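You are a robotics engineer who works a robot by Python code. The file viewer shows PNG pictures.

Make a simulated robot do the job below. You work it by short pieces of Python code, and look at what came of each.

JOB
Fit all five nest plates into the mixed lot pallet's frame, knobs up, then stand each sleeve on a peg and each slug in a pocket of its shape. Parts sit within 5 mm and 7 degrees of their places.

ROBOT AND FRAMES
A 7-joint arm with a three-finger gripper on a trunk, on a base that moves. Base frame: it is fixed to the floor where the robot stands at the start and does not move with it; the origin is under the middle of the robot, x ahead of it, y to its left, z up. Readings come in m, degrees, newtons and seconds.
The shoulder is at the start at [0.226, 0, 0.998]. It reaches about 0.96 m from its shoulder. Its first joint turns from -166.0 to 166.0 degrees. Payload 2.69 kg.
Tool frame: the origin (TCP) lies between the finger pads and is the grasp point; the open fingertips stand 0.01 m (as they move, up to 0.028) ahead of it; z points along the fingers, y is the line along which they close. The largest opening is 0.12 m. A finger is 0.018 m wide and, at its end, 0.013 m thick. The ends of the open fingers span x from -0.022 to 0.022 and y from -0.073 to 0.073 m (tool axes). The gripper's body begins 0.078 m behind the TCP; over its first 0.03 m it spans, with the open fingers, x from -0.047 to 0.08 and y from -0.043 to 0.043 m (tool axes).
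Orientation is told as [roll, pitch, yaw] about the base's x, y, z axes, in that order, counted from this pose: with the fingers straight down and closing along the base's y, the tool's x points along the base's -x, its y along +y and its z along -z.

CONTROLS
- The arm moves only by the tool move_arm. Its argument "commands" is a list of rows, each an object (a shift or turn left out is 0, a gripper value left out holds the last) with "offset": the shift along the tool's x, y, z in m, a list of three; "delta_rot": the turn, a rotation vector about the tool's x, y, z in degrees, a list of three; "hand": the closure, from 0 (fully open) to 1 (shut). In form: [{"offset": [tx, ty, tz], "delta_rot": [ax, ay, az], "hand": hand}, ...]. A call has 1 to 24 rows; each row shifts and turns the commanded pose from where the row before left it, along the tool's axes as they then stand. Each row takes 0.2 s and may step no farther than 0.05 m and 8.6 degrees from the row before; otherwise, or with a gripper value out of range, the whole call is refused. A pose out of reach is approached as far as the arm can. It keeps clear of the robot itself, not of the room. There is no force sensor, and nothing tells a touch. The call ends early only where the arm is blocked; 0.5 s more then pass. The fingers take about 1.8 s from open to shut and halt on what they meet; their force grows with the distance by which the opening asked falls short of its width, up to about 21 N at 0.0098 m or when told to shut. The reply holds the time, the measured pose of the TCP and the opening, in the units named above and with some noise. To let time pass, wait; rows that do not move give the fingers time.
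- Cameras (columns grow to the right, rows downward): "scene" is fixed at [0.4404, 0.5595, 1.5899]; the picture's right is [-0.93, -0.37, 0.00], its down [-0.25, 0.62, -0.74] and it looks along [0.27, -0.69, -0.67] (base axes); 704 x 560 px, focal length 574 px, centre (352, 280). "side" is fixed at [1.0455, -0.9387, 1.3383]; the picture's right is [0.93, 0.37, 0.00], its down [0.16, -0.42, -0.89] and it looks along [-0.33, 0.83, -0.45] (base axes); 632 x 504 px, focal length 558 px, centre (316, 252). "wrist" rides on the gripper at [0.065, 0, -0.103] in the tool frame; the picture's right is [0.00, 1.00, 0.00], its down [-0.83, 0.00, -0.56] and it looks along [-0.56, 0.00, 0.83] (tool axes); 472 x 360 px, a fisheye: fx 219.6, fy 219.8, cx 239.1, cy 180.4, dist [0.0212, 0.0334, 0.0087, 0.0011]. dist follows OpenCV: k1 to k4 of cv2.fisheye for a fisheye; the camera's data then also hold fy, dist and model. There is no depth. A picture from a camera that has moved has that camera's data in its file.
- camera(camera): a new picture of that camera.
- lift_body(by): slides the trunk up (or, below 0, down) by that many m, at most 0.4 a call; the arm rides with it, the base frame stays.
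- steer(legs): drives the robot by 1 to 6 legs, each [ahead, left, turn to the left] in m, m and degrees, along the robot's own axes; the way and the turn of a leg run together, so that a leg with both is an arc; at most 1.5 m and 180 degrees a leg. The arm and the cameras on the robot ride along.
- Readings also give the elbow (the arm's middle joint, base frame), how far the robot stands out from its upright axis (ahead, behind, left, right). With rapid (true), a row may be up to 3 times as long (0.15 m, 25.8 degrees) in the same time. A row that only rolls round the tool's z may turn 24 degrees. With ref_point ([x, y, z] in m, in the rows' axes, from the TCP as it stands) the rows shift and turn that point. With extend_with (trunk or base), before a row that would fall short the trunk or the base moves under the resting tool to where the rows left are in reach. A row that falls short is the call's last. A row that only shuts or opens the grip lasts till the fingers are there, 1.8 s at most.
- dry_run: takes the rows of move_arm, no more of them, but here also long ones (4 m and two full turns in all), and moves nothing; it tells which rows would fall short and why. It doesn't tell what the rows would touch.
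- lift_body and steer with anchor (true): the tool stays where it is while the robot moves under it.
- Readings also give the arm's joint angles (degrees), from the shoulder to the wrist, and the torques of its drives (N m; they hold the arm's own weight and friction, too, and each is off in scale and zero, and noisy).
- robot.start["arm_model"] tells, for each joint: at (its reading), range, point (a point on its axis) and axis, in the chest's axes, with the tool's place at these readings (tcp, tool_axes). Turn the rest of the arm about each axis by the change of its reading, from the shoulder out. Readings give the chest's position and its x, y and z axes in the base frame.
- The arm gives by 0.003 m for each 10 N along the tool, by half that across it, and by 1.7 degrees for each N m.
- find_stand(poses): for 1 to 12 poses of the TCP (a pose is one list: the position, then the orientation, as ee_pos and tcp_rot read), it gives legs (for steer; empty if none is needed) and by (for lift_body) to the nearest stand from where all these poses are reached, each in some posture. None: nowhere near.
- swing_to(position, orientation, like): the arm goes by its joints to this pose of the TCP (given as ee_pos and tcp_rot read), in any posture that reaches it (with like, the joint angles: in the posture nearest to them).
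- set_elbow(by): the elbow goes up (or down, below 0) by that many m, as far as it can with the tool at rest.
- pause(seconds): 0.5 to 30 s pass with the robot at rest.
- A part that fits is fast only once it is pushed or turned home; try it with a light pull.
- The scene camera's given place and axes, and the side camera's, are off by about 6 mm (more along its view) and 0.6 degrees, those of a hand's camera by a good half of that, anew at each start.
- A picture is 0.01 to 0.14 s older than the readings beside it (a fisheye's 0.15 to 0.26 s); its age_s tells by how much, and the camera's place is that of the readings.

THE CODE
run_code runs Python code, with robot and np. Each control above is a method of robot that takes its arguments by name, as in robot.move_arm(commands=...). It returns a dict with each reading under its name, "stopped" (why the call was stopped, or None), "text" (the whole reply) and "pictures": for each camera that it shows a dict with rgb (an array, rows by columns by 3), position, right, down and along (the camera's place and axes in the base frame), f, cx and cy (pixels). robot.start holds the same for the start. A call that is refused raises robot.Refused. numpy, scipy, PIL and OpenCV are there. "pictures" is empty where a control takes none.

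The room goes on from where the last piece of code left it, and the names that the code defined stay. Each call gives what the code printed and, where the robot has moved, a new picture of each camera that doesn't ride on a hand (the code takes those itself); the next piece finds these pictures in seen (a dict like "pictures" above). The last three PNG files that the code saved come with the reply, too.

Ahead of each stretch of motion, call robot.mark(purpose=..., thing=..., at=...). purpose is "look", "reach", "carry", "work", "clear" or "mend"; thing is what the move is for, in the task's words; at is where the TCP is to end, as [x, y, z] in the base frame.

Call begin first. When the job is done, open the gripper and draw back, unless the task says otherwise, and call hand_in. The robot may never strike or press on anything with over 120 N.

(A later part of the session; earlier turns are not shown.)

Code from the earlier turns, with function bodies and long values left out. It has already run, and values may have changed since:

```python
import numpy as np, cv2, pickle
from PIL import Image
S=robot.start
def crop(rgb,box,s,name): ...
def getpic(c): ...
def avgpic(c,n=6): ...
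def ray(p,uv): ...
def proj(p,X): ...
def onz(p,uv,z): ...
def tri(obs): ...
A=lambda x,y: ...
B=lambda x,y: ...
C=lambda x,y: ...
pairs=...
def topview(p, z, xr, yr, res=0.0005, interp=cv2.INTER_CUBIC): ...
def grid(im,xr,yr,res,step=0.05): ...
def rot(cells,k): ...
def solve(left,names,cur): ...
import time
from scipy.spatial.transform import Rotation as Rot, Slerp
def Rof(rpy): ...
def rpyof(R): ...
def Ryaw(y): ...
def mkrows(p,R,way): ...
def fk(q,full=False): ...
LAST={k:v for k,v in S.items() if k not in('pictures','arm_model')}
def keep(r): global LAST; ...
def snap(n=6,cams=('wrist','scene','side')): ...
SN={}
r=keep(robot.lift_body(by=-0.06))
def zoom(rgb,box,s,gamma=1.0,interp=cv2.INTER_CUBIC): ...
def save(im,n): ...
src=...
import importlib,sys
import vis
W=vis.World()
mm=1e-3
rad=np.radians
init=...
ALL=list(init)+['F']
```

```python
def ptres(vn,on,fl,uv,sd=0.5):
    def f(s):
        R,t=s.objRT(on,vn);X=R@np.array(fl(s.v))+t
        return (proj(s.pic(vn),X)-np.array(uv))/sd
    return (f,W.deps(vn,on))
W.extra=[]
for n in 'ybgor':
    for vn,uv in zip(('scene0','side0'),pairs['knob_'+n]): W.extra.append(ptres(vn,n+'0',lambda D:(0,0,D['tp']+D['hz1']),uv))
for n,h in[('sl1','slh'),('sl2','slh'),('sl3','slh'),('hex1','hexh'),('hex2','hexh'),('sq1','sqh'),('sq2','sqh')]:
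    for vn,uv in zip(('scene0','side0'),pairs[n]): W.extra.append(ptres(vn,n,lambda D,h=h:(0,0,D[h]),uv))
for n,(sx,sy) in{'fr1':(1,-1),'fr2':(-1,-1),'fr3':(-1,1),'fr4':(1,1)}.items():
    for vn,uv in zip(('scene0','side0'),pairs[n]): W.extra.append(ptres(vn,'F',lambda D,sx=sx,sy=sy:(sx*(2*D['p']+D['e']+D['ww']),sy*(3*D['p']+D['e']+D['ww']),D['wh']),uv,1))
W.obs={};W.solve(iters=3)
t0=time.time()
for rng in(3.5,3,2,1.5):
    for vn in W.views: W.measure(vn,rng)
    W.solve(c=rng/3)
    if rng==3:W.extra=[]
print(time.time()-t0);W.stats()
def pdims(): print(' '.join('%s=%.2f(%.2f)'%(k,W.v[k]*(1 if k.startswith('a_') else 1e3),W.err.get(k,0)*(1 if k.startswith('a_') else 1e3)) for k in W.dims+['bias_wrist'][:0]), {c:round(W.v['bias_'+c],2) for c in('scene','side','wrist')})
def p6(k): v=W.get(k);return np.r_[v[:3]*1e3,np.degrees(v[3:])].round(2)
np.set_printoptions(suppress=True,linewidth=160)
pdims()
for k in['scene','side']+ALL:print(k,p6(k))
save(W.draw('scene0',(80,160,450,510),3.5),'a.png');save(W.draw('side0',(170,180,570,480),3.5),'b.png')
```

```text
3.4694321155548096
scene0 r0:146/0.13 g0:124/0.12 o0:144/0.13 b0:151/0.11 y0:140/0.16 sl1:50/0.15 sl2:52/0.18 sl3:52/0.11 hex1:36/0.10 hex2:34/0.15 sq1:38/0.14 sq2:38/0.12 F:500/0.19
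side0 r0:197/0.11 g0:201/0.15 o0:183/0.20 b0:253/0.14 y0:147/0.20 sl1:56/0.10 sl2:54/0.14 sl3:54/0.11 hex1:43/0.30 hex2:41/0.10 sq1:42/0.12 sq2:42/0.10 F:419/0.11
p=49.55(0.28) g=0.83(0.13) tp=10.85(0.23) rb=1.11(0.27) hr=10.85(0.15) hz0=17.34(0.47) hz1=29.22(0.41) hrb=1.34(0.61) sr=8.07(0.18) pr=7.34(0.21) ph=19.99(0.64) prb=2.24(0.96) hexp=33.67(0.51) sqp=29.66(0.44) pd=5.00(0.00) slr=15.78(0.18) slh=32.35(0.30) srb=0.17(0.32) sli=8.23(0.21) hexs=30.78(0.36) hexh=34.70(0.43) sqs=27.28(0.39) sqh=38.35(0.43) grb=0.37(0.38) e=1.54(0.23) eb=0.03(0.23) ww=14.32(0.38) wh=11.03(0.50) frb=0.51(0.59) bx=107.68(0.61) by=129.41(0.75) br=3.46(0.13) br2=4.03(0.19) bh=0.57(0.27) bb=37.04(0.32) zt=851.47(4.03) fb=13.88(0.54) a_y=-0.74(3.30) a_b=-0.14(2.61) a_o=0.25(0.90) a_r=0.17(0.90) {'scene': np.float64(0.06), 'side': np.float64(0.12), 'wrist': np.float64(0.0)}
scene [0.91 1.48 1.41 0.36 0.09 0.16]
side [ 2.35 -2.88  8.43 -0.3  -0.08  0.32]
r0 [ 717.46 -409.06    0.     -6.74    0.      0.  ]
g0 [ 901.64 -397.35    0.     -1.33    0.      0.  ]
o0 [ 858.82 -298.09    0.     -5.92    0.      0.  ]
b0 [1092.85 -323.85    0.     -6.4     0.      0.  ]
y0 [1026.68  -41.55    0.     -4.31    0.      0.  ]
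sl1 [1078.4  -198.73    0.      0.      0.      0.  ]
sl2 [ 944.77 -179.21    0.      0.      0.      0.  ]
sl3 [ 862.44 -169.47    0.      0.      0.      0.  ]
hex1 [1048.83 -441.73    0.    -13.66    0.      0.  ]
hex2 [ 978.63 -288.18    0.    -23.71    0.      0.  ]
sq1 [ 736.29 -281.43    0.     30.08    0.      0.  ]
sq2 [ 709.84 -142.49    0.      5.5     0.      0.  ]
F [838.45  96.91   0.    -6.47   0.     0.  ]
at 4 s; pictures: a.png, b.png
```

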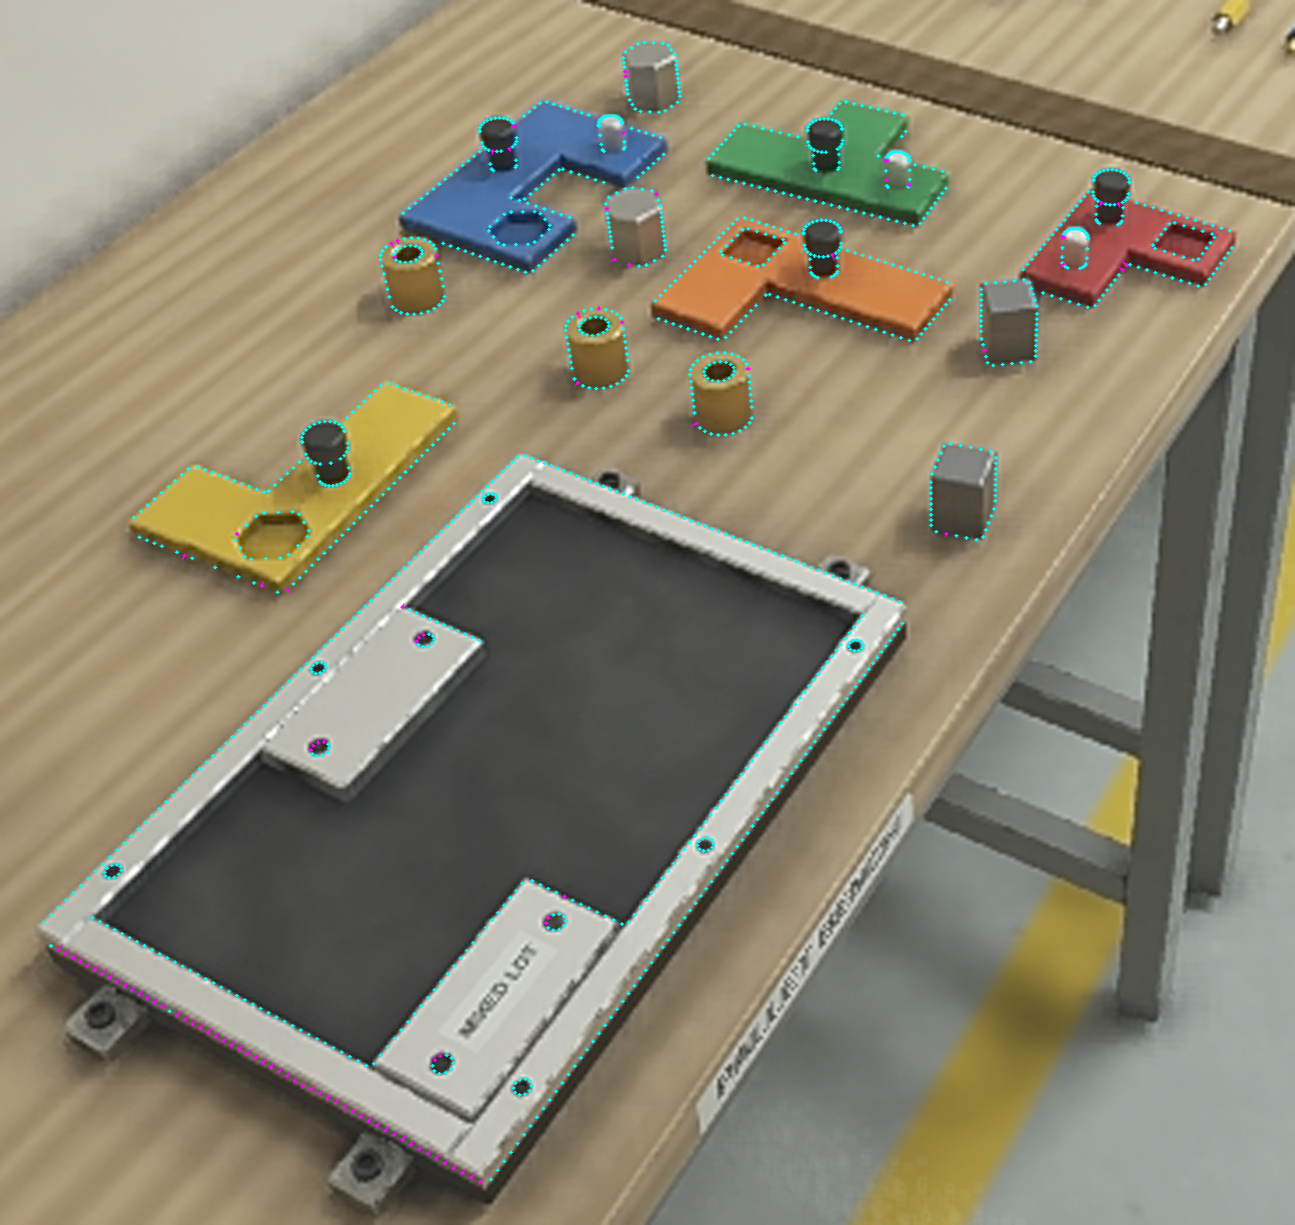

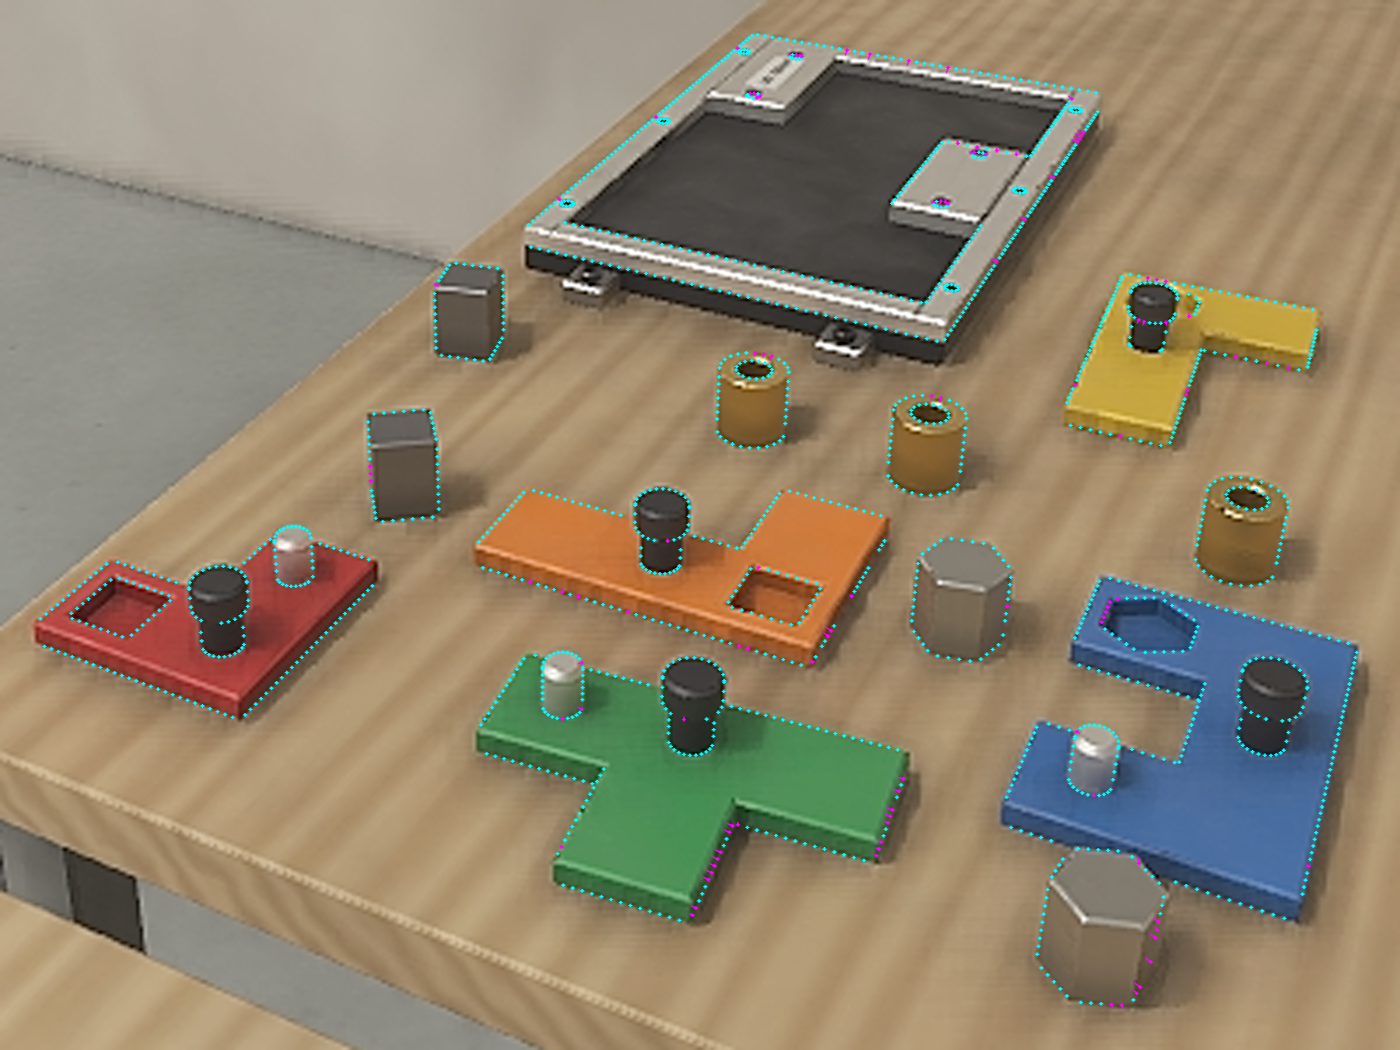

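```python
def reload_vis():
    global W
    importlib.reload(vis);W.__class__=vis.World
src=src.replace("(cx*p,cy*p+s*D['bb'])","(cx*p+np.sign(cx)*D['bo'],cy*p+s*D['bb']+(cy>0)*D['bo2'])")
open('vis.py','w').write(src);reload_vis()
W.dim('bo',0,1*mm);W.dim('bo2',0,1*mm)
def mkmask(polys,s=2,grow=3):
    m=np.zeros((360,472),np.uint8)
    for P in polys: cv2.fillPoly(m,[np.round(np.array(P)/s).astype(np.int32)],1)
    yy,xx=np.mgrid[:360,:472];m[np.hypot(xx-239,yy-180)>252]=1
    return cv2.dilate(m,cv2.getStructuringElement(cv2.MORPH_ELLIPSE,(2*grow+1,2*grow+1)))>0
BODY=[(60,720),(135,570),(150,558),(300,556),(660,556),(815,558),(825,570),(895,720)]
M_OPEN=mkmask([BODY,[(285,310),(297,355),(230,455),(222,460),(262,548),(300,560),(210,565),(160,450),(135,425),(150,400),(185,392),(245,315)],[(680,275),(700,275),(785,355),(830,355),(846,385),(830,420),(775,535),(780,562),(665,570),(680,530),(715,500),(695,480),(652,390),(660,352),(680,345),(670,320)]])
for k in('s0','s1','s2'): W.view('w'+k,'wrist',SN[k]['wrist'],ALL,M_OPEN)
for k in('s1','s2'): save(W.draw('w'+k,(230,20,472,300),4,allp=True),{'s1':'a.png','s2':'b.png'}[k])
save(W.draw('ws0',(170,170,472,300),4,allp=True),'c.png')
```

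```text
Traceback (most recent call last):
  File "code15", line 6, in <module>
    open('vis.py','w').write(src);reload_vis()
                                  ~~~~~~~~~~^^
  File "code15", line 4, in reload_vis
    importlib.reload(vis);W.__class__=vis.World
    ~~~~~~~~~~~~~~~~^^^^^
ImportError: module vis not in sys.modules
at 4 s; pictures: none, as the robot has not moved
```

```python
import types
def reload_vis():
    global vis
    vis=types.ModuleType('vis');exec(src,vis.__dict__);W.__class__=vis.World
reload_vis()
W.dim('bo',0,1*mm);W.dim('bo2',0,1*mm)
def mkmask(polys,s=2,grow=3):
    m=np.zeros((360,472),np.uint8)
    for P in polys: cv2.fillPoly(m,[np.round(np.array(P)/s).astype(np.int32)],1)
    yy,xx=np.mgrid[:360,:472];m[np.hypot(xx-239,yy-180)>252]=1
    return cv2.dilate(m,cv2.getStructuringElement(cv2.MORPH_ELLIPSE,(2*grow+1,2*grow+1)))>0
BODY=[(60,720),(135,570),(150,558),(300,556),(660,556),(815,558),(825,570),(895,720)]
M_OPEN=mkmask([BODY,[(285,310),(297,355),(230,455),(222,460),(262,548),(300,560),(210,565),(160,450),(135,425),(150,400),(185,392),(245,315)],[(680,275),(700,275),(785,355),(830,355),(846,385),(830,420),(775,535),(780,562),(665,570),(680,530),(715,500),(695,480),(652,390),(660,352),(680,345),(670,320)]])
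for k in('s0','s1','s2'): W.view('w'+k,'wrist',SN[k]['wrist'],ALL,M_OPEN)
for k in('s1','s2'): save(W.draw('w'+k,(230,20,472,300),4,allp=True),{'s1':'a.png','s2':'b.png'}[k])
save(W.draw('ws0',(170,170,472,300),4,allp=True),'c.png')
```

```text
at 4 s; pictures: a.png, b.png, c.png
```

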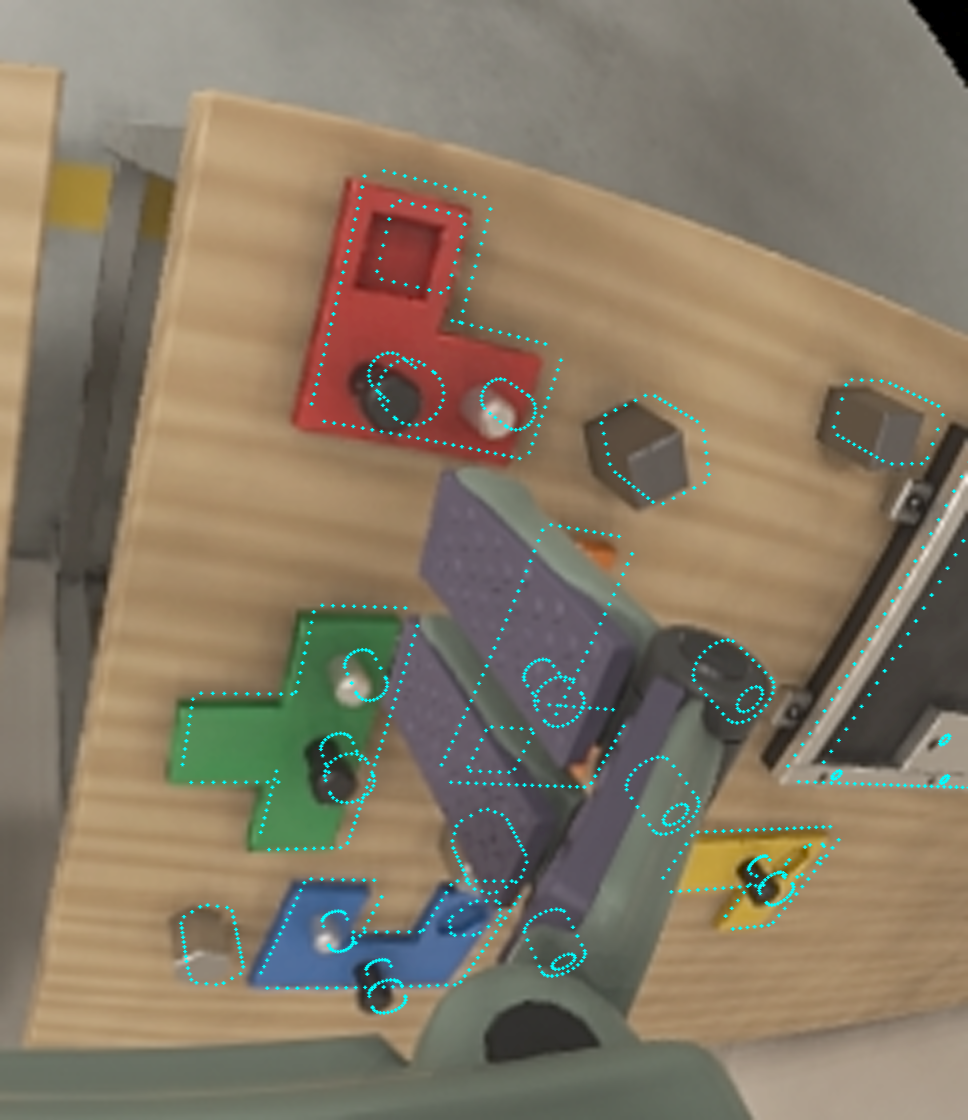

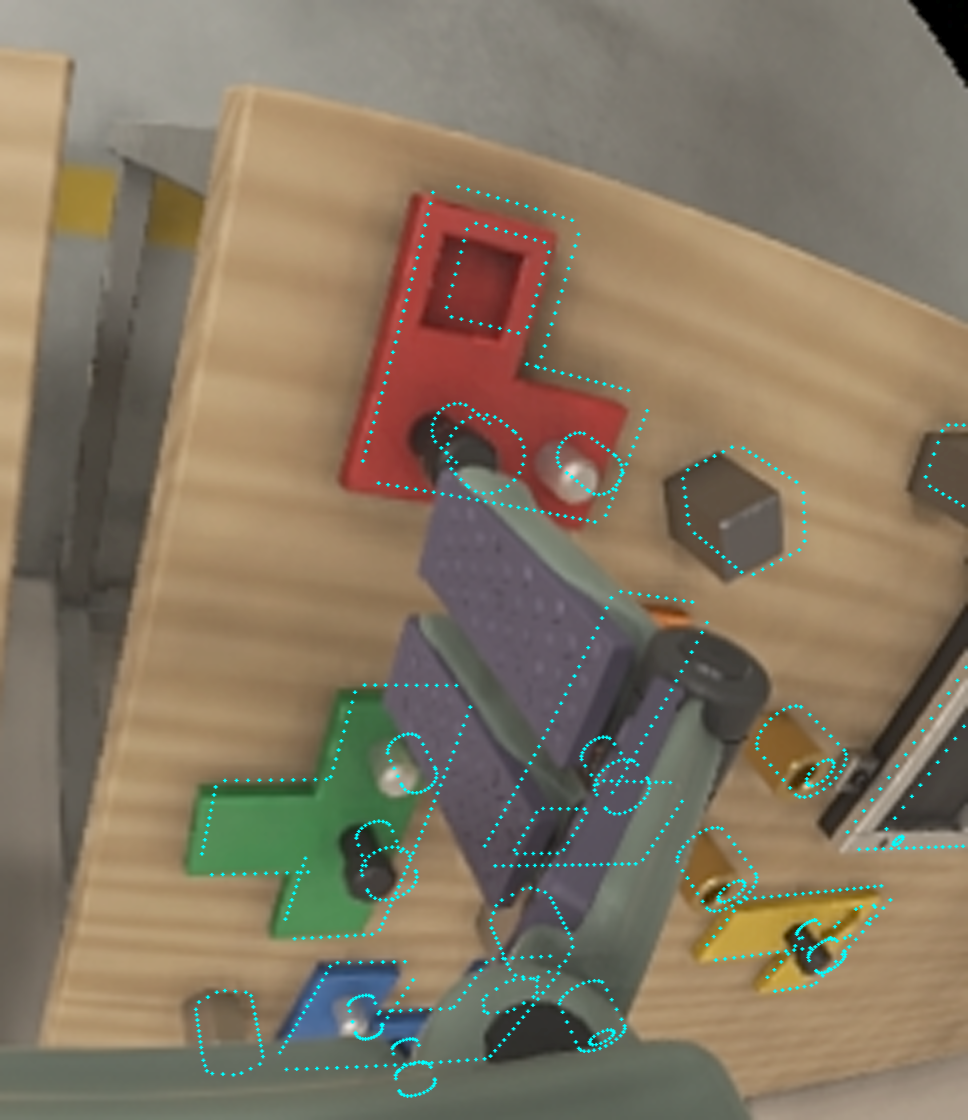

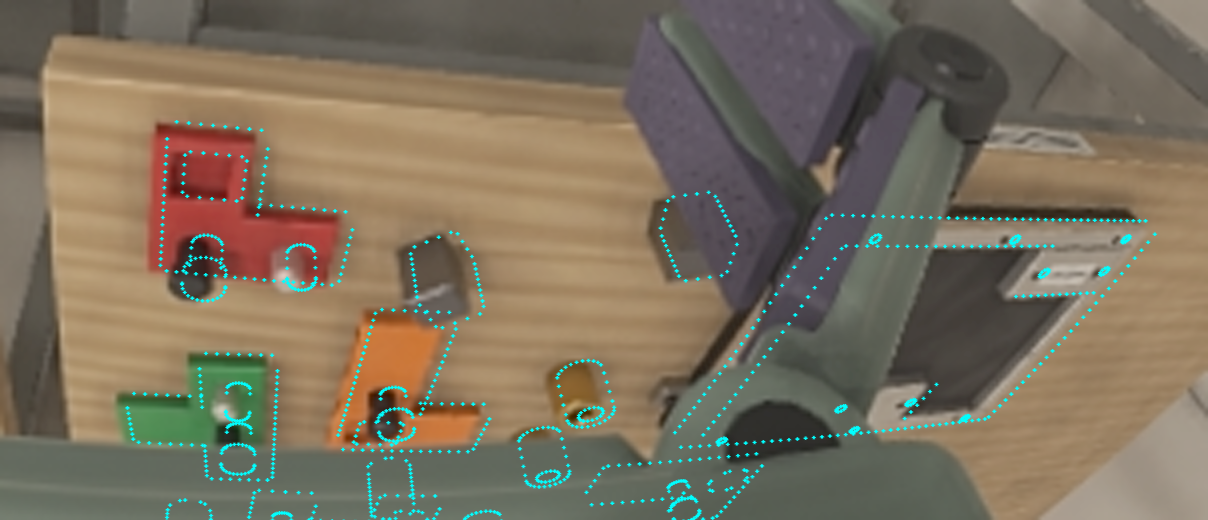

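```python
Z=lambda x,y,x0=230,y0=20,z=4:((x+.5)/z-.5+x0,(y+.5)/z-.5+y0)
ktop=lambda D:(0,0,D['tp']+D['hz1'])
ptop=lambda n:(lambda D:(*(np.array(vis.pegs[n])*D['p']),D['tp']+D['ph']))
W.extra=[ptres('ws1','r0',ktop,Z(396,403),.15),ptres('ws1','r0',ptop('r'),Z(496,419),.15),ptres('ws1','g0',ktop,Z(335,786),.15),ptres('ws1','g0',ptop('g'),Z(351,690),.15),ptres('ws1','y0',ktop,Z(764,892),.15),ptres('ws1','b0',ktop,Z(377,998),.15),
ptres('ws2','r0',ptop('r'),Z(578,484),.15),ptres('ws2','g0',ktop,Z(374,882),.15),ptres('ws2','y0',ktop,Z(818,957),.15),
ptres('ws0','r0',ktop,Z(192,283,170,170),.15),ptres('ws0','o0',ktop,Z(384,427,170,170),.15)]
W.solve(iters=3);W.extra=[]
def refit(vs=None,rngs=(2.5,2,1.5),**kw):
    for rng in rngs:
        for vn in (vs or W.views): W.measure(vn,rng)
        W.solve(c=rng/3,**kw)
refit();W.stats();pdims()
for k in['scene','side','wrist','ws0','ws1','ws2']+ALL:print(k,p6(k),np.round([W.err.get((k,i),0)*1e3 for i in range(3)],1))
for k in('s1','s2'): save(W.draw('w'+k,(230,20,472,300),4),{'s1':'a.png','s2':'b.png'}[k])
```

```text
scene0 r0:148/0.12 g0:122/0.11 o0:144/0.14 b0:150/0.11 y0:140/0.18 sl1:52/0.17 sl2:52/0.17 sl3:52/0.09 hex1:35/0.10 hex2:35/0.15 sq1:38/0.16 sq2:38/0.13 F:501/0.09
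side0 r0:198/0.15 g0:200/0.12 o0:192/0.19 b0:253/0.12 y0:147/0.28 sl1:56/0.11 sl2:56/0.16 sl3:54/0.15 hex1:45/0.12 hex2:41/0.11 sq1:42/0.15 sq2:42/0.12 F:420/0.10
ws0 r0:147/0.20 g0:50/0.16 o0:61/0.29 sl3:40/0.25 sq1:38/0.14 sq2:16/0.22 F:141/0.59
ws1 r0:183/0.14 g0:141/0.14 o0:7/0.26 b0:115/0.11 y0:77/0.17 hex1:35/0.12 hex2:12/0.14 sq1:38/0.08 sq2:34/0.14 F:95/0.12
ws2 r0:176/0.16 g0:132/0.14 o0:5/0.12 b0:29/0.16 y0:85/0.33 sl2:31/0.16 sl3:36/0.14 hex1:11/0.19 hex2:4/0.09 sq1:42/0.05 sq2:13/0.08 F:47/0.19
p=49.97(0.16) g=0.75(0.10) tp=10.89(0.20) rb=1.09(0.24) hr=10.93(0.12) hz0=16.99(0.43) hz1=29.81(0.36) hrb=1.81(0.58) sr=8.19(0.14) pr=7.35(0.16) ph=20.32(0.60) prb=2.43(0.92) hexp=33.72(0.46) sqp=29.89(0.27) pd=5.00(0.00) slr=15.93(0.14) slh=32.68(0.24) srb=0.26(0.31) sli=8.24(0.19) hexs=31.73(0.28) hexh=34.66(0.37) sqs=27.85(0.26) sqh=38.54(0.32) grb=0.55(0.34) e=0.56(0.21) eb=-0.62(0.21) ww=15.73(0.33) wh=10.27(0.42) frb=0.94(0.58) bx=108.21(0.36) by=129.93(0.44) br=3.48(0.12) br2=4.12(0.18) bh=1.00(0.26) bb=37.21(0.27) zt=848.40(2.50) fb=14.72(0.50) a_y=-0.72(3.04) a_b=-0.20(2.53) a_o=0.10(0.89) a_r=0.27(0.72) bo=-0.43(0.27) bo2=-0.55(0.32) {'scene': np.float64(0.01), 'side': np.float64(0.06), 'wrist': np.float64(0.01)}
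scene [-1.86  1.47 -0.1   0.35  0.12  0.2 ] [3.  2.6 3.9]
side [ 2.85  1.34  2.13 -0.26  0.03  0.29] [2.6 2.4 3.1]
wrist [ 2.87  1.35 -1.12 -0.09  0.21  0.04] [2.2 2.3 2.3]
ws0 [ 0.07 -0.42 -0.49  0.22  0.02  0.13] [0.6 0.6 0.6]
ws1 [-0.28  0.15  0.37 -0.03  0.02 -0.09] [0.5 0.5 0.5]
ws2 [ 0.06  0.35  0.18 -0.16 -0.06 -0.03] [0.5 0.5 0.5]
r0 [ 720.31 -412.35    0.     -6.77    0.      0.  ] [2.2 2.3 0. ]
g0 [ 905.55 -400.48    0.     -1.23    0.      0.  ] [2.3 2.4 0. ]
o0 [ 862.43 -300.57    0.     -6.      0.      0.  ] [2.2 2.3 0. ]
b0 [1097.75 -326.52    0.     -6.5     0.      0.  ] [2.5 2.5 0. ]
y0 [1031.49  -42.85    0.     -4.34    0.      0.  ] [2.5 2.6 0. ]
sl1 [1083.34 -200.63    0.      0.      0.      0.  ] [2.5 2.5 0. ]
sl2 [ 948.92 -180.99    0.      0.      0.      0.  ] [2.3 2.5 0. ]
sl3 [ 866.21 -171.05    0.      0.      0.      0.  ] [2.3 2.4 0. ]
hex1 [1053.9  -445.44    0.    -19.69    0.      0.  ] [2.4 2.5 0. ]
hex2 [ 982.92 -290.45    0.    -24.74    0.      0.  ] [2.4 2.4 0. ]
sq1 [ 739.28 -283.68    0.     29.7     0.      0.  ] [2.2 2.3 0. ]
sq2 [ 712.94 -143.89    0.      6.59    0.      0.  ] [2.2 2.4 0. ]
F [842.34  97.05   0.    -6.55   0.     0.  ] [2.4 2.7 0. ]
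at 4 s; pictures: a.png, b.png
```

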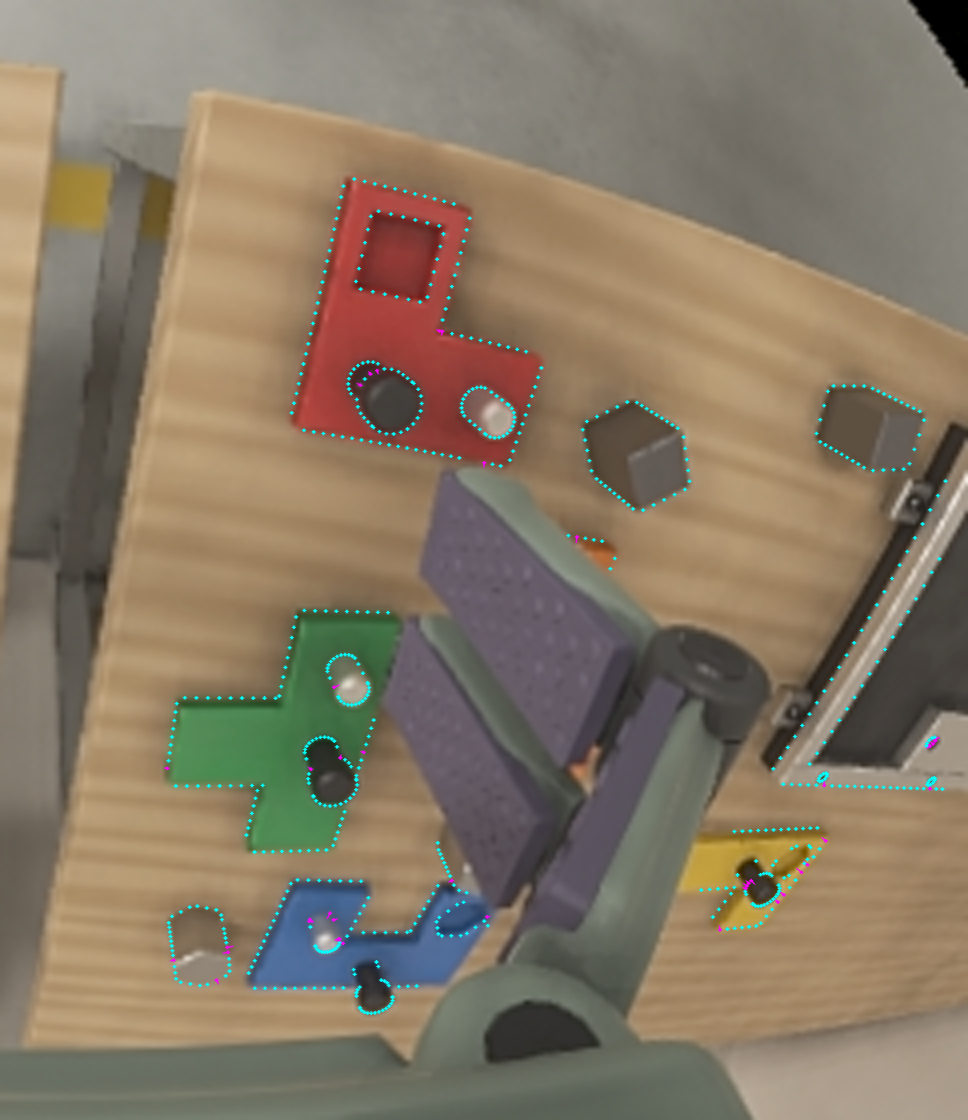

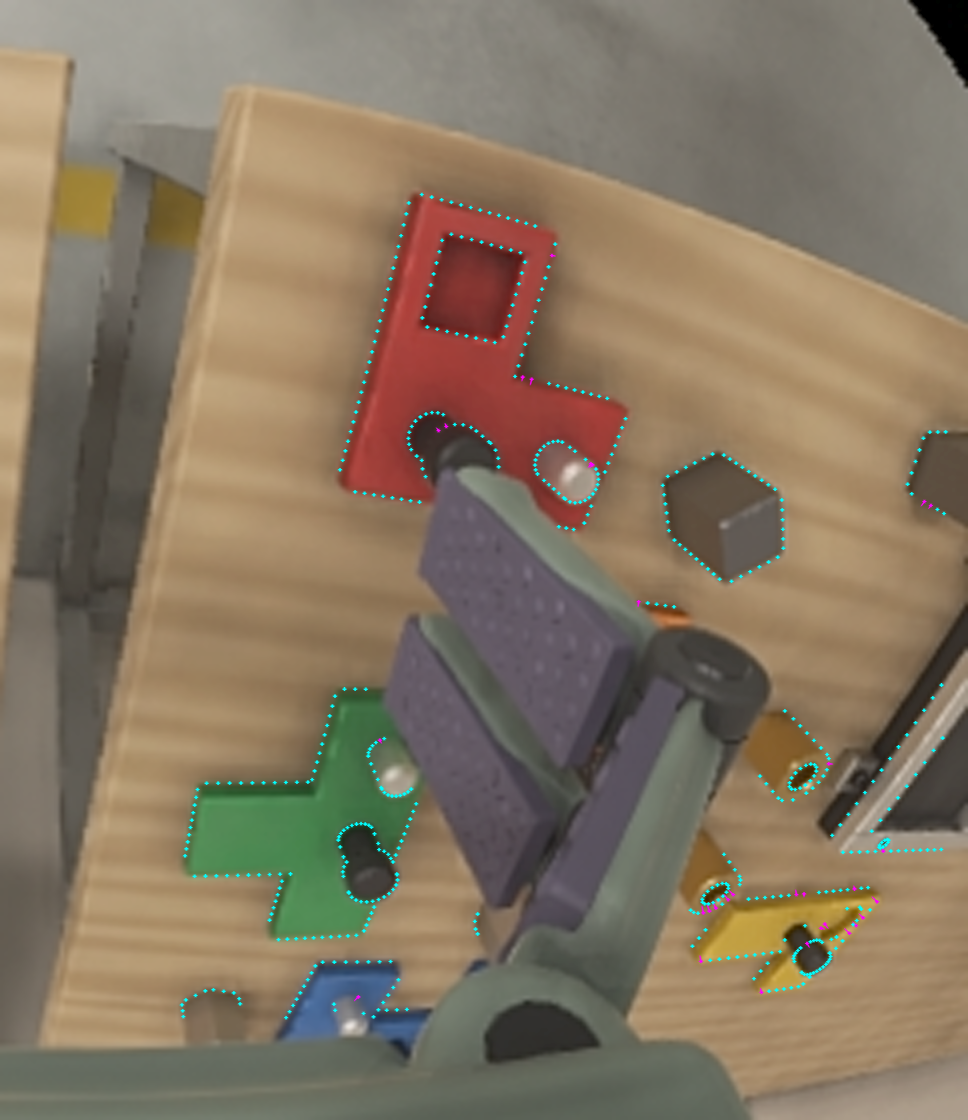

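```python
def mark(im,uv,box,z,col=(0,255,255),r=2.0):
    for u in np.atleast_2d(uv):
        cv2.circle(im,(int(round(((u[0]-box[0]+.5)*z-.5)*16)),int(round(((u[1]-box[1]+.5)*z-.5)*16))),int(r*16),col,-1,cv2.LINE_AA,4)
    return im
def tips(w,zt):
    P=[]
    for y,xs in((-1,[(-.009,.009)]),(1,[(-.022,-.004),(.004,.022)])):
        for a,b in xs:
            for x in(a,b):
                for yy in(w/2,w/2+.013): P.append((x,y*yy,zt))
                for dz in(.01,.02,.03,.04): P.append((x,y*w/2,zt-dz))
    return np.array(P)
R,t=W.tool('ws2');X=tips(.12,.01)@R.T+t
box=(60,120,430,300);im=zoom(SN['s0']['wrist']['rgb'],box,4,.8);save(mark(im,proj(W.pic('ws2'),X),box,4),'a.png')
box=(50,220,220,400);im=zoom(SN['s2']['side']['rgb'],box,6,.8);save(mark(im,proj(W.pic('side0'),X),box,6),'b.png')
box=(395,85,455,165);im=zoom(SN['s2']['scene']['rgb'],box,12,.8);save(mark(im,proj(W.pic('scene0'),X),box,12),'c.png')
```

```text
at 4 s; pictures: a.png, b.png, c.png
```

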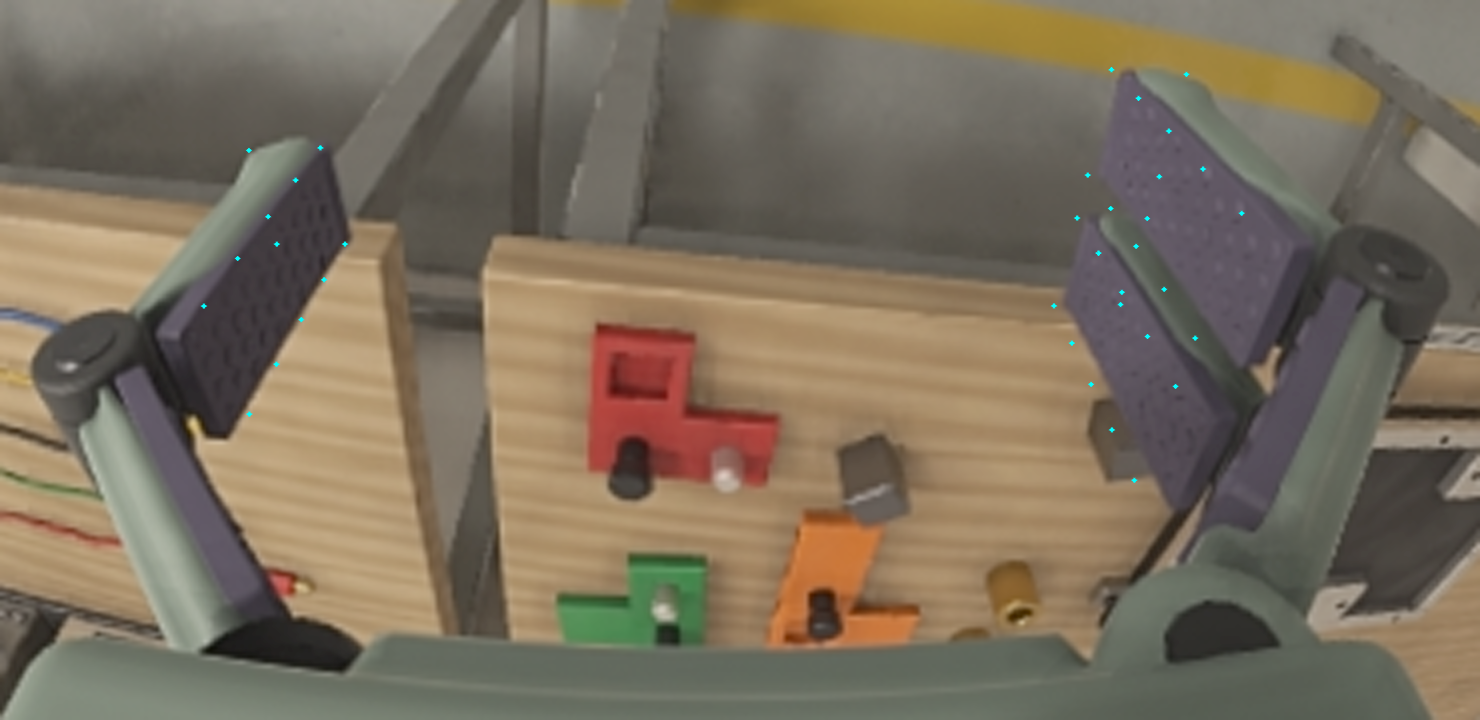

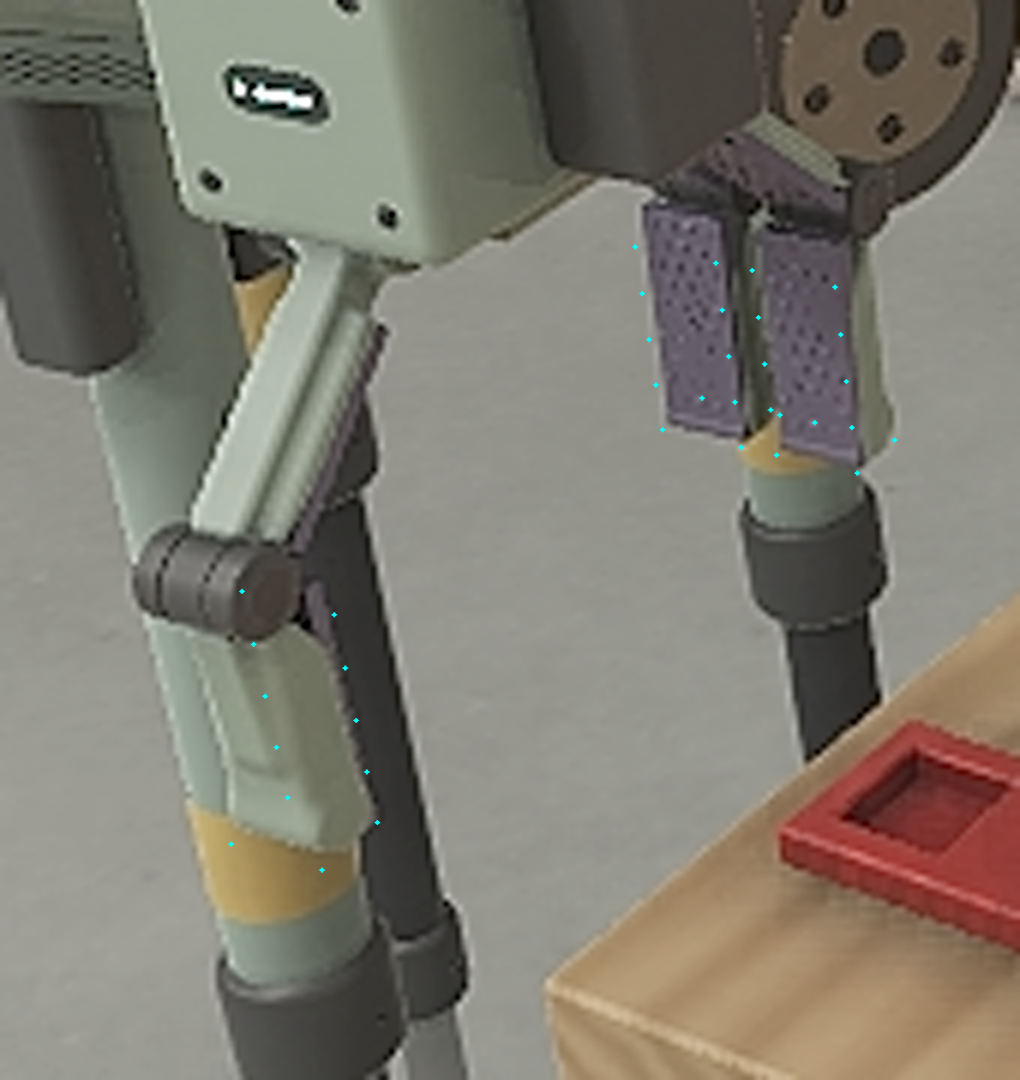

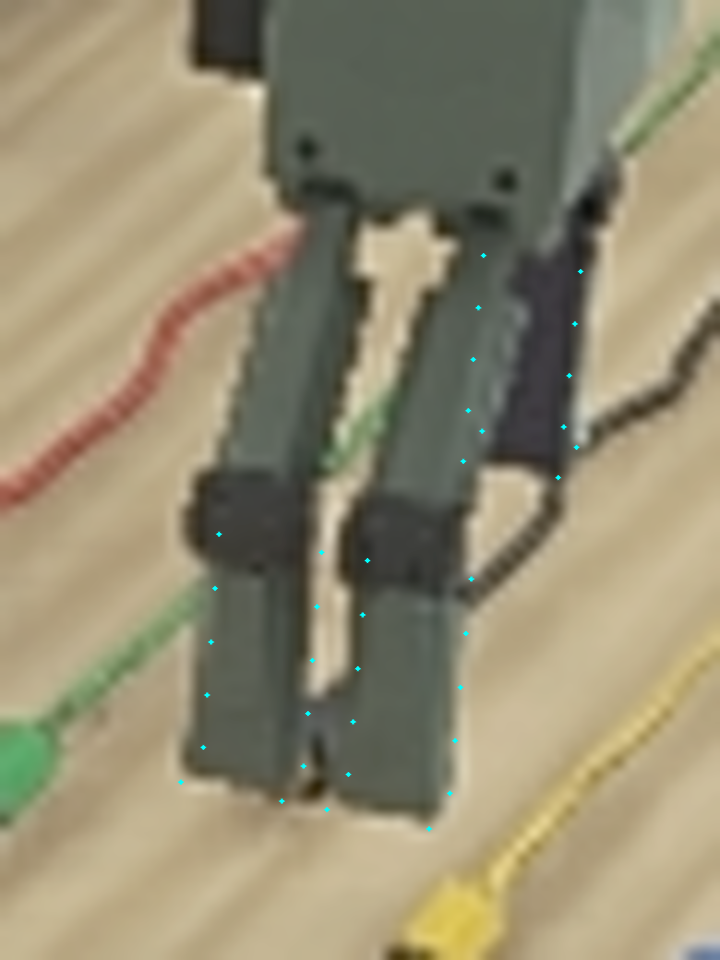

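```python
W.dim('fw',60*mm,.7*mm);W.dim('fz',10*mm,.7*mm);W.dim('fx',0,.5*mm)
def tipres(vn,wv,x,sy,uv,sd=0.4):
    def f(s):
        R,t=s.tool(wv);X=R@np.array([x[0]+x[1]*(0.009-s.v['fx']),sy*s.v['fw'],s.v['fz']])+t
        return (proj(s.pic(vn),X)-np.array(uv))/sd
    return (f,[(W.views[vn]['cam'],i) for i in range(6)]+[(wv,i) for i in range(6)]+['fw','fz','fx'])
TIP=[tipres('ws2','ws2',x,sy,Z(u,v,60,120,4)) for x,sy,u,v in[((0,1),-1,330,150),((0,-1),-1,350,240),((.013,1),1,1130,72),((.013,-1),1,1102,172),((-.013,1),1,1092,219),((-.013,-1),1,1066,302)]]
TIP+=[tipres('side0','ws2',x,1,Z(u,v,50,220,6)) for x,u,v in[((.013,1),668,421),((.013,-1),745,436),((-.013,1),783,447),((-.013,-1),862,463)]]
W.extra=list(TIP)
# small intrinsics freedom for wrist
src=src.replace("M=R.T@Rc;Y=(X-c)@M;uv=projc(V['pic'],Y)","M=R.T@Rc;Y=(X-c)@M;V=dict(V,pic=s.intr(vn));uv=projc(V['pic'],Y)")
src=src.replace("R,t=s.camRT(vn);p=dict(s.views[vn]['pic']);p.update","R,t=s.camRT(vn);p=s.intr(vn);p.update")
src=src.replace("    def pic(s,vn):","""    def intr(s,vn):
        V=s.views[vn];p=dict(V['pic'])
        if V['cam']=='wrist':
            k=1+s.v['wf'];p.update(cx=p['cx']+s.v['wcx'],cy=p['cy']+s.v['wcy'],f=p['f']*k,fy=p['fy']*(k+s.v['wfy']),dist=p['dist']+np.array([s.v['wk'],0,0,0]))
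        return p
    def pic(s,vn):""")
src=src.replace("if V['cam']=='wrist':K+=[(vn,i) for i in range(6)]","if V['cam']=='wrist':K+=[(vn,i) for i in range(6)]+['wf','wfy','wcx','wcy','wk']")
reload_vis()
W.par('wf',0,.004);W.par('wfy',0,.001);W.par('wcx',0,1);W.par('wcy',0,1);W.par('wk',0,.005)
refit(rngs=(2,2,1.5));W.stats();pdims();print({k:(round(W.v[k],4),round(W.err[k],4)) for k in['wf','wfy','wcx','wcy','wk']})
for k in['scene','side','wrist','ws0','ws1','ws2','r0','F']:print(k,p6(k),np.round([W.err.get((k,i),0)*1e3 for i in range(3)],1))
print([np.round(f(W)*.4,1) for f,_ in TIP])
```

```text
scene0 r0:148/0.11 g0:124/0.11 o0:145/0.13 b0:150/0.11 y0:139/0.18 sl1:52/0.15 sl2:52/0.16 sl3:52/0.11 hex1:35/0.11 hex2:35/0.14 sq1:38/0.15 sq2:38/0.13 F:502/0.09
side0 r0:198/0.14 g0:200/0.13 o0:191/0.19 b0:253/0.12 y0:147/0.26 sl1:56/0.11 sl2:56/0.16 sl3:54/0.14 hex1:45/0.13 hex2:41/0.11 sq1:42/0.14 sq2:42/0.11 F:420/0.10
ws0 r0:147/0.18 g0:50/0.18 o0:61/0.26 sl3:36/0.16 sq1:38/0.12 sq2:16/0.09 F:146/0.42
ws1 r0:183/0.15 g0:141/0.14 o0:7/0.26 b0:115/0.11 y0:78/0.17 hex1:35/0.13 hex2:12/0.15 sq1:38/0.07 sq2:34/0.11 F:95/0.11
ws2 r0:178/0.17 g0:132/0.13 o0:5/0.10 b0:29/0.16 y0:87/0.34 sl2:32/0.14 sl3:36/0.13 hex1:11/0.16 hex2:4/0.08 sq1:42/0.05 sq2:13/0.05 F:47/0.15
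p=49.95(0.15) g=0.78(0.10) tp=10.90(0.20) rb=1.13(0.24) hr=10.91(0.12) hz0=17.12(0.43) hz1=29.72(0.35) hrb=1.73(0.57) sr=8.16(0.14) pr=7.30(0.16) ph=20.32(0.60) prb=2.45(0.92) hexp=33.71(0.46) sqp=29.89(0.27) pd=5.00(0.00) slr=15.89(0.14) slh=32.66(0.24) srb=0.20(0.31) sli=8.23(0.19) hexs=31.68(0.28) hexh=34.64(0.37) sqs=27.81(0.25) sqh=38.49(0.32) grb=0.57(0.34) e=0.59(0.21) eb=-0.62(0.21) ww=15.68(0.32) wh=10.26(0.42) frb=1.01(0.58) bx=108.21(0.35) by=129.91(0.43) br=3.50(0.12) br2=3.94(0.18) bh=0.91(0.25) bb=37.11(0.28) zt=848.03(1.06) fb=14.72(0.50) a_y=-0.88(3.05) a_b=-0.19(2.54) a_o=0.10(0.89) a_r=0.25(0.72) bo=-0.35(0.27) bo2=-0.58(0.33) fw=60.36(0.32) fz=9.96(0.67) fx=0.43(0.11) {'scene': np.float64(0.02), 'side': np.float64(0.08), 'wrist': np.float64(0.03)}
{'wf': (np.float64(0.0004), np.float64(0.0024)), 'wfy': (np.float64(-0.0006), np.float64(0.0009)), 'wcx': (np.float64(-0.1519), np.float64(0.4863)), 'wcy': (np.float64(-0.0016), np.float64(0.5714)), 'wk': (np.float64(-0.0011), np.float64(0.002))}
scene [1.07 0.33 2.27 0.35 0.03 0.13] [2.1 1.6 3.5]
side [ 3.35  2.67  0.73 -0.26 -0.08  0.25] [1.4 0.9 2.1]
wrist [ 2.39 -0.57 -0.65 -0.09  0.12 -0.02] [0.5 0.4 0.9]
ws0 [ 0.25  0.08 -0.48  0.09  0.08  0.06] [0.6 0.6 0.6]
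ws1 [-0.36 -0.05  0.34  0.    0.02 -0.03] [0.5 0.5 0.5]
ws2 [-0.    0.15  0.21 -0.14 -0.06  0.03] [0.5 0.5 0.5]
r0 [ 720.38 -414.81    0.     -6.69    0.      0.  ] [0.7 0.7 0. ]
F [841.37  94.54   0.    -6.44   0.     0.  ] [1.4 1.9 0. ]
[array([-0.4, -0.5]), array([0.4, 0.1]), array([-0.8, -0.1]), array([ 0.4, -0. ]), array([-0.2,  0.1]), array([0.6, 0.3]), array([ 0.3, -0.1]), array([-0. ,  0.2]), array([ 0.1, -0.2]), array([-0.2, -0.1])]
at 4 s; pictures: none, as the robot has not moved
```

```python
def plan(p0,R0_,pts,R1,hand=None,blend=0.04,v=0.21,wv=36,turn=(0,1),hwin=(0,1),h0=None,acc=0.7,vend=None):
    P=[np.array(p0,float)]+[np.array(p,float) for p in pts];D=[P[0]]
    for i in range(1,len(P)-1):
        a=P[i-1]-P[i];b=P[i+1]-P[i];la,lb=np.linalg.norm(a),np.linalg.norm(b)
        bl=blend[i-1] if np.ndim(blend) else blend
        A_=P[i]+a/la*min(bl,la*(.5 if i>1 else .7));B_=P[i]+b/lb*min(bl,lb*(.5 if i<len(P)-2 else .7))
        for u in np.linspace(0,1,12): D.append((1-u)**2*A_+2*u*(1-u)*P[i]+u*u*B_)
    D.append(P[-1]);D=np.array(D);s=np.r_[0,np.cumsum(np.linalg.norm(np.diff(D,axis=0),axis=1))];L=max(s[-1],1e-6)
    ss=np.linspace(0,L,400);X=np.c_[[np.interp(ss,s,D[:,i]) for i in range(3)]].T
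    rvec=Rot.from_matrix(R1@R0_.T).as_rotvec();ang=np.degrees(np.linalg.norm(rvec))
    u=np.clip((ss/L-turn[0])/(turn[1]-turn[0]),0,1);fr=.5*u+.5*u*u*(3-2*u)
    ds=L/399;vm=np.minimum(v,wv*ds/np.maximum(np.diff(fr)*ang,1e-9));mid=(ss[1:]+ss[:-1])/2
    vm=np.minimum(vm,np.minimum(np.sqrt(2*acc*mid),np.sqrt(2*acc*.6*(L-mid))))
    t=np.r_[0,np.cumsum(ds/vm)];n=max(1,int(np.ceil(t[-1]/0.2)));way=[]
    for k in range(1,n+1):
        sk=np.interp(t[-1]*k/n,t,ss);f=np.interp(sk,ss,fr);h=None
        if hand is not None:
            hs=HAND if h0 is None else h0
            h=hand if k/n>=hwin[0] else hs
        way.append((np.array([np.interp(sk,ss,X[:,i]) for i in range(3)]),Rot.from_rotvec(rvec*f).as_matrix()@R0_,h))
    return way
HAND=0.0
CUR=W.tool('ws2')[::-1]
LOG=[]
def run(way,check=True,quiet=False):
    global CUR,HAND
    rows=mkrows(CUR[0],CUR[1],way)
    assert len(rows)<=24,len(rows)
    if check:
        d=robot.dry_run(commands=rows)['text']
        if 'every row is in reach' not in d: raise RuntimeError(d)
    r=keep(robot.move_arm(commands=rows))
    CUR=(np.array(way[-1][0],float),way[-1][1])
    for w in way:
        if len(w)>2 and w[2] is not None: HAND=w[2]
    LOG.append((CUR,dict(LAST)))
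    print(len(rows),'rows; stopped',r['stopped'],'t',r['clock'],'ee',r['ee_pos'],r['tcp_rot'],'err',((np.array(r['ee_pos'])-CUR[0])*1e3).round(1),'w',r['grip_width'],'q',r['joint angles'],'elbow',r['elbow'],'tq',r['joint torques'])
    return r
def oyaw(on,vn=None):
    R,t=W.objRT(on,vn);return np.degrees(np.arctan2(R[1,0],R[0,0]))
k=W.objRT('r0')[1];tgt=np.array([k[0],k[1],0.932]);yg=oyaw('r0')-45
robot.mark(purpose='reach',thing='red nest plate',at=[float(k[0]),float(k[1]),0.894])
r=run(plan(*CUR,[tgt+[0,-0.01,0.04],tgt],Ryaw(yg),hand=0.58,turn=(0,.9),blend=0.06))
SN['r_a']=snap(6)
crop(SN['r_a']['wrist']['rgb'],(0,0,472,360),2,'a.png')
print(r['text'])
```

```text
10 rows; stopped None t 6.1 ee [0.7219, -0.4143, 0.9344] [-0.1, 0.2, -51.8] err [1.5 0.5 2.4] w 0.0508 q [112.9, 110.7, -61.8, 121.3, 123.0, -101.3, 68.4] elbow [0.3786, -0.4863, 1.0781] tq [-0.13, 10.06, 6.64, -6.25, -0.04, 0.14, 0.09]
clock: 6.1
ee_pos: [0.7219, -0.4143, 0.9344]
tcp_rot: [-0.1, 0.2, -51.8]
grip_width: 0.0508
joint angles: [112.9, 110.7, -61.8, 121.3, 123.0, -101.3, 68.4]
joint torques: [-0.13, 10.06, 6.64, -6.25, -0.04, 0.14, 0.09]
elbow: [0.3786, -0.4863, 1.0781]
joints allow a turn about the tool's z of: [0.0, -240.0]
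trunk travel left (down, up): [-0.515, 0.098]
robot x, y, heading: [0.2563, -0.1644, -0.6]
stands out: [0.518, 0.306, 0.306, 0.39]
chest position: [0.38, -0.1698, 0.9381]
chest axes: [[1.0, -0.0069, -0.0001], [0.0069, 1.0, 0.0001], [0.0001, -0.0001, 1.0]]
at 6 s; pictures: scene, side, a.png
```

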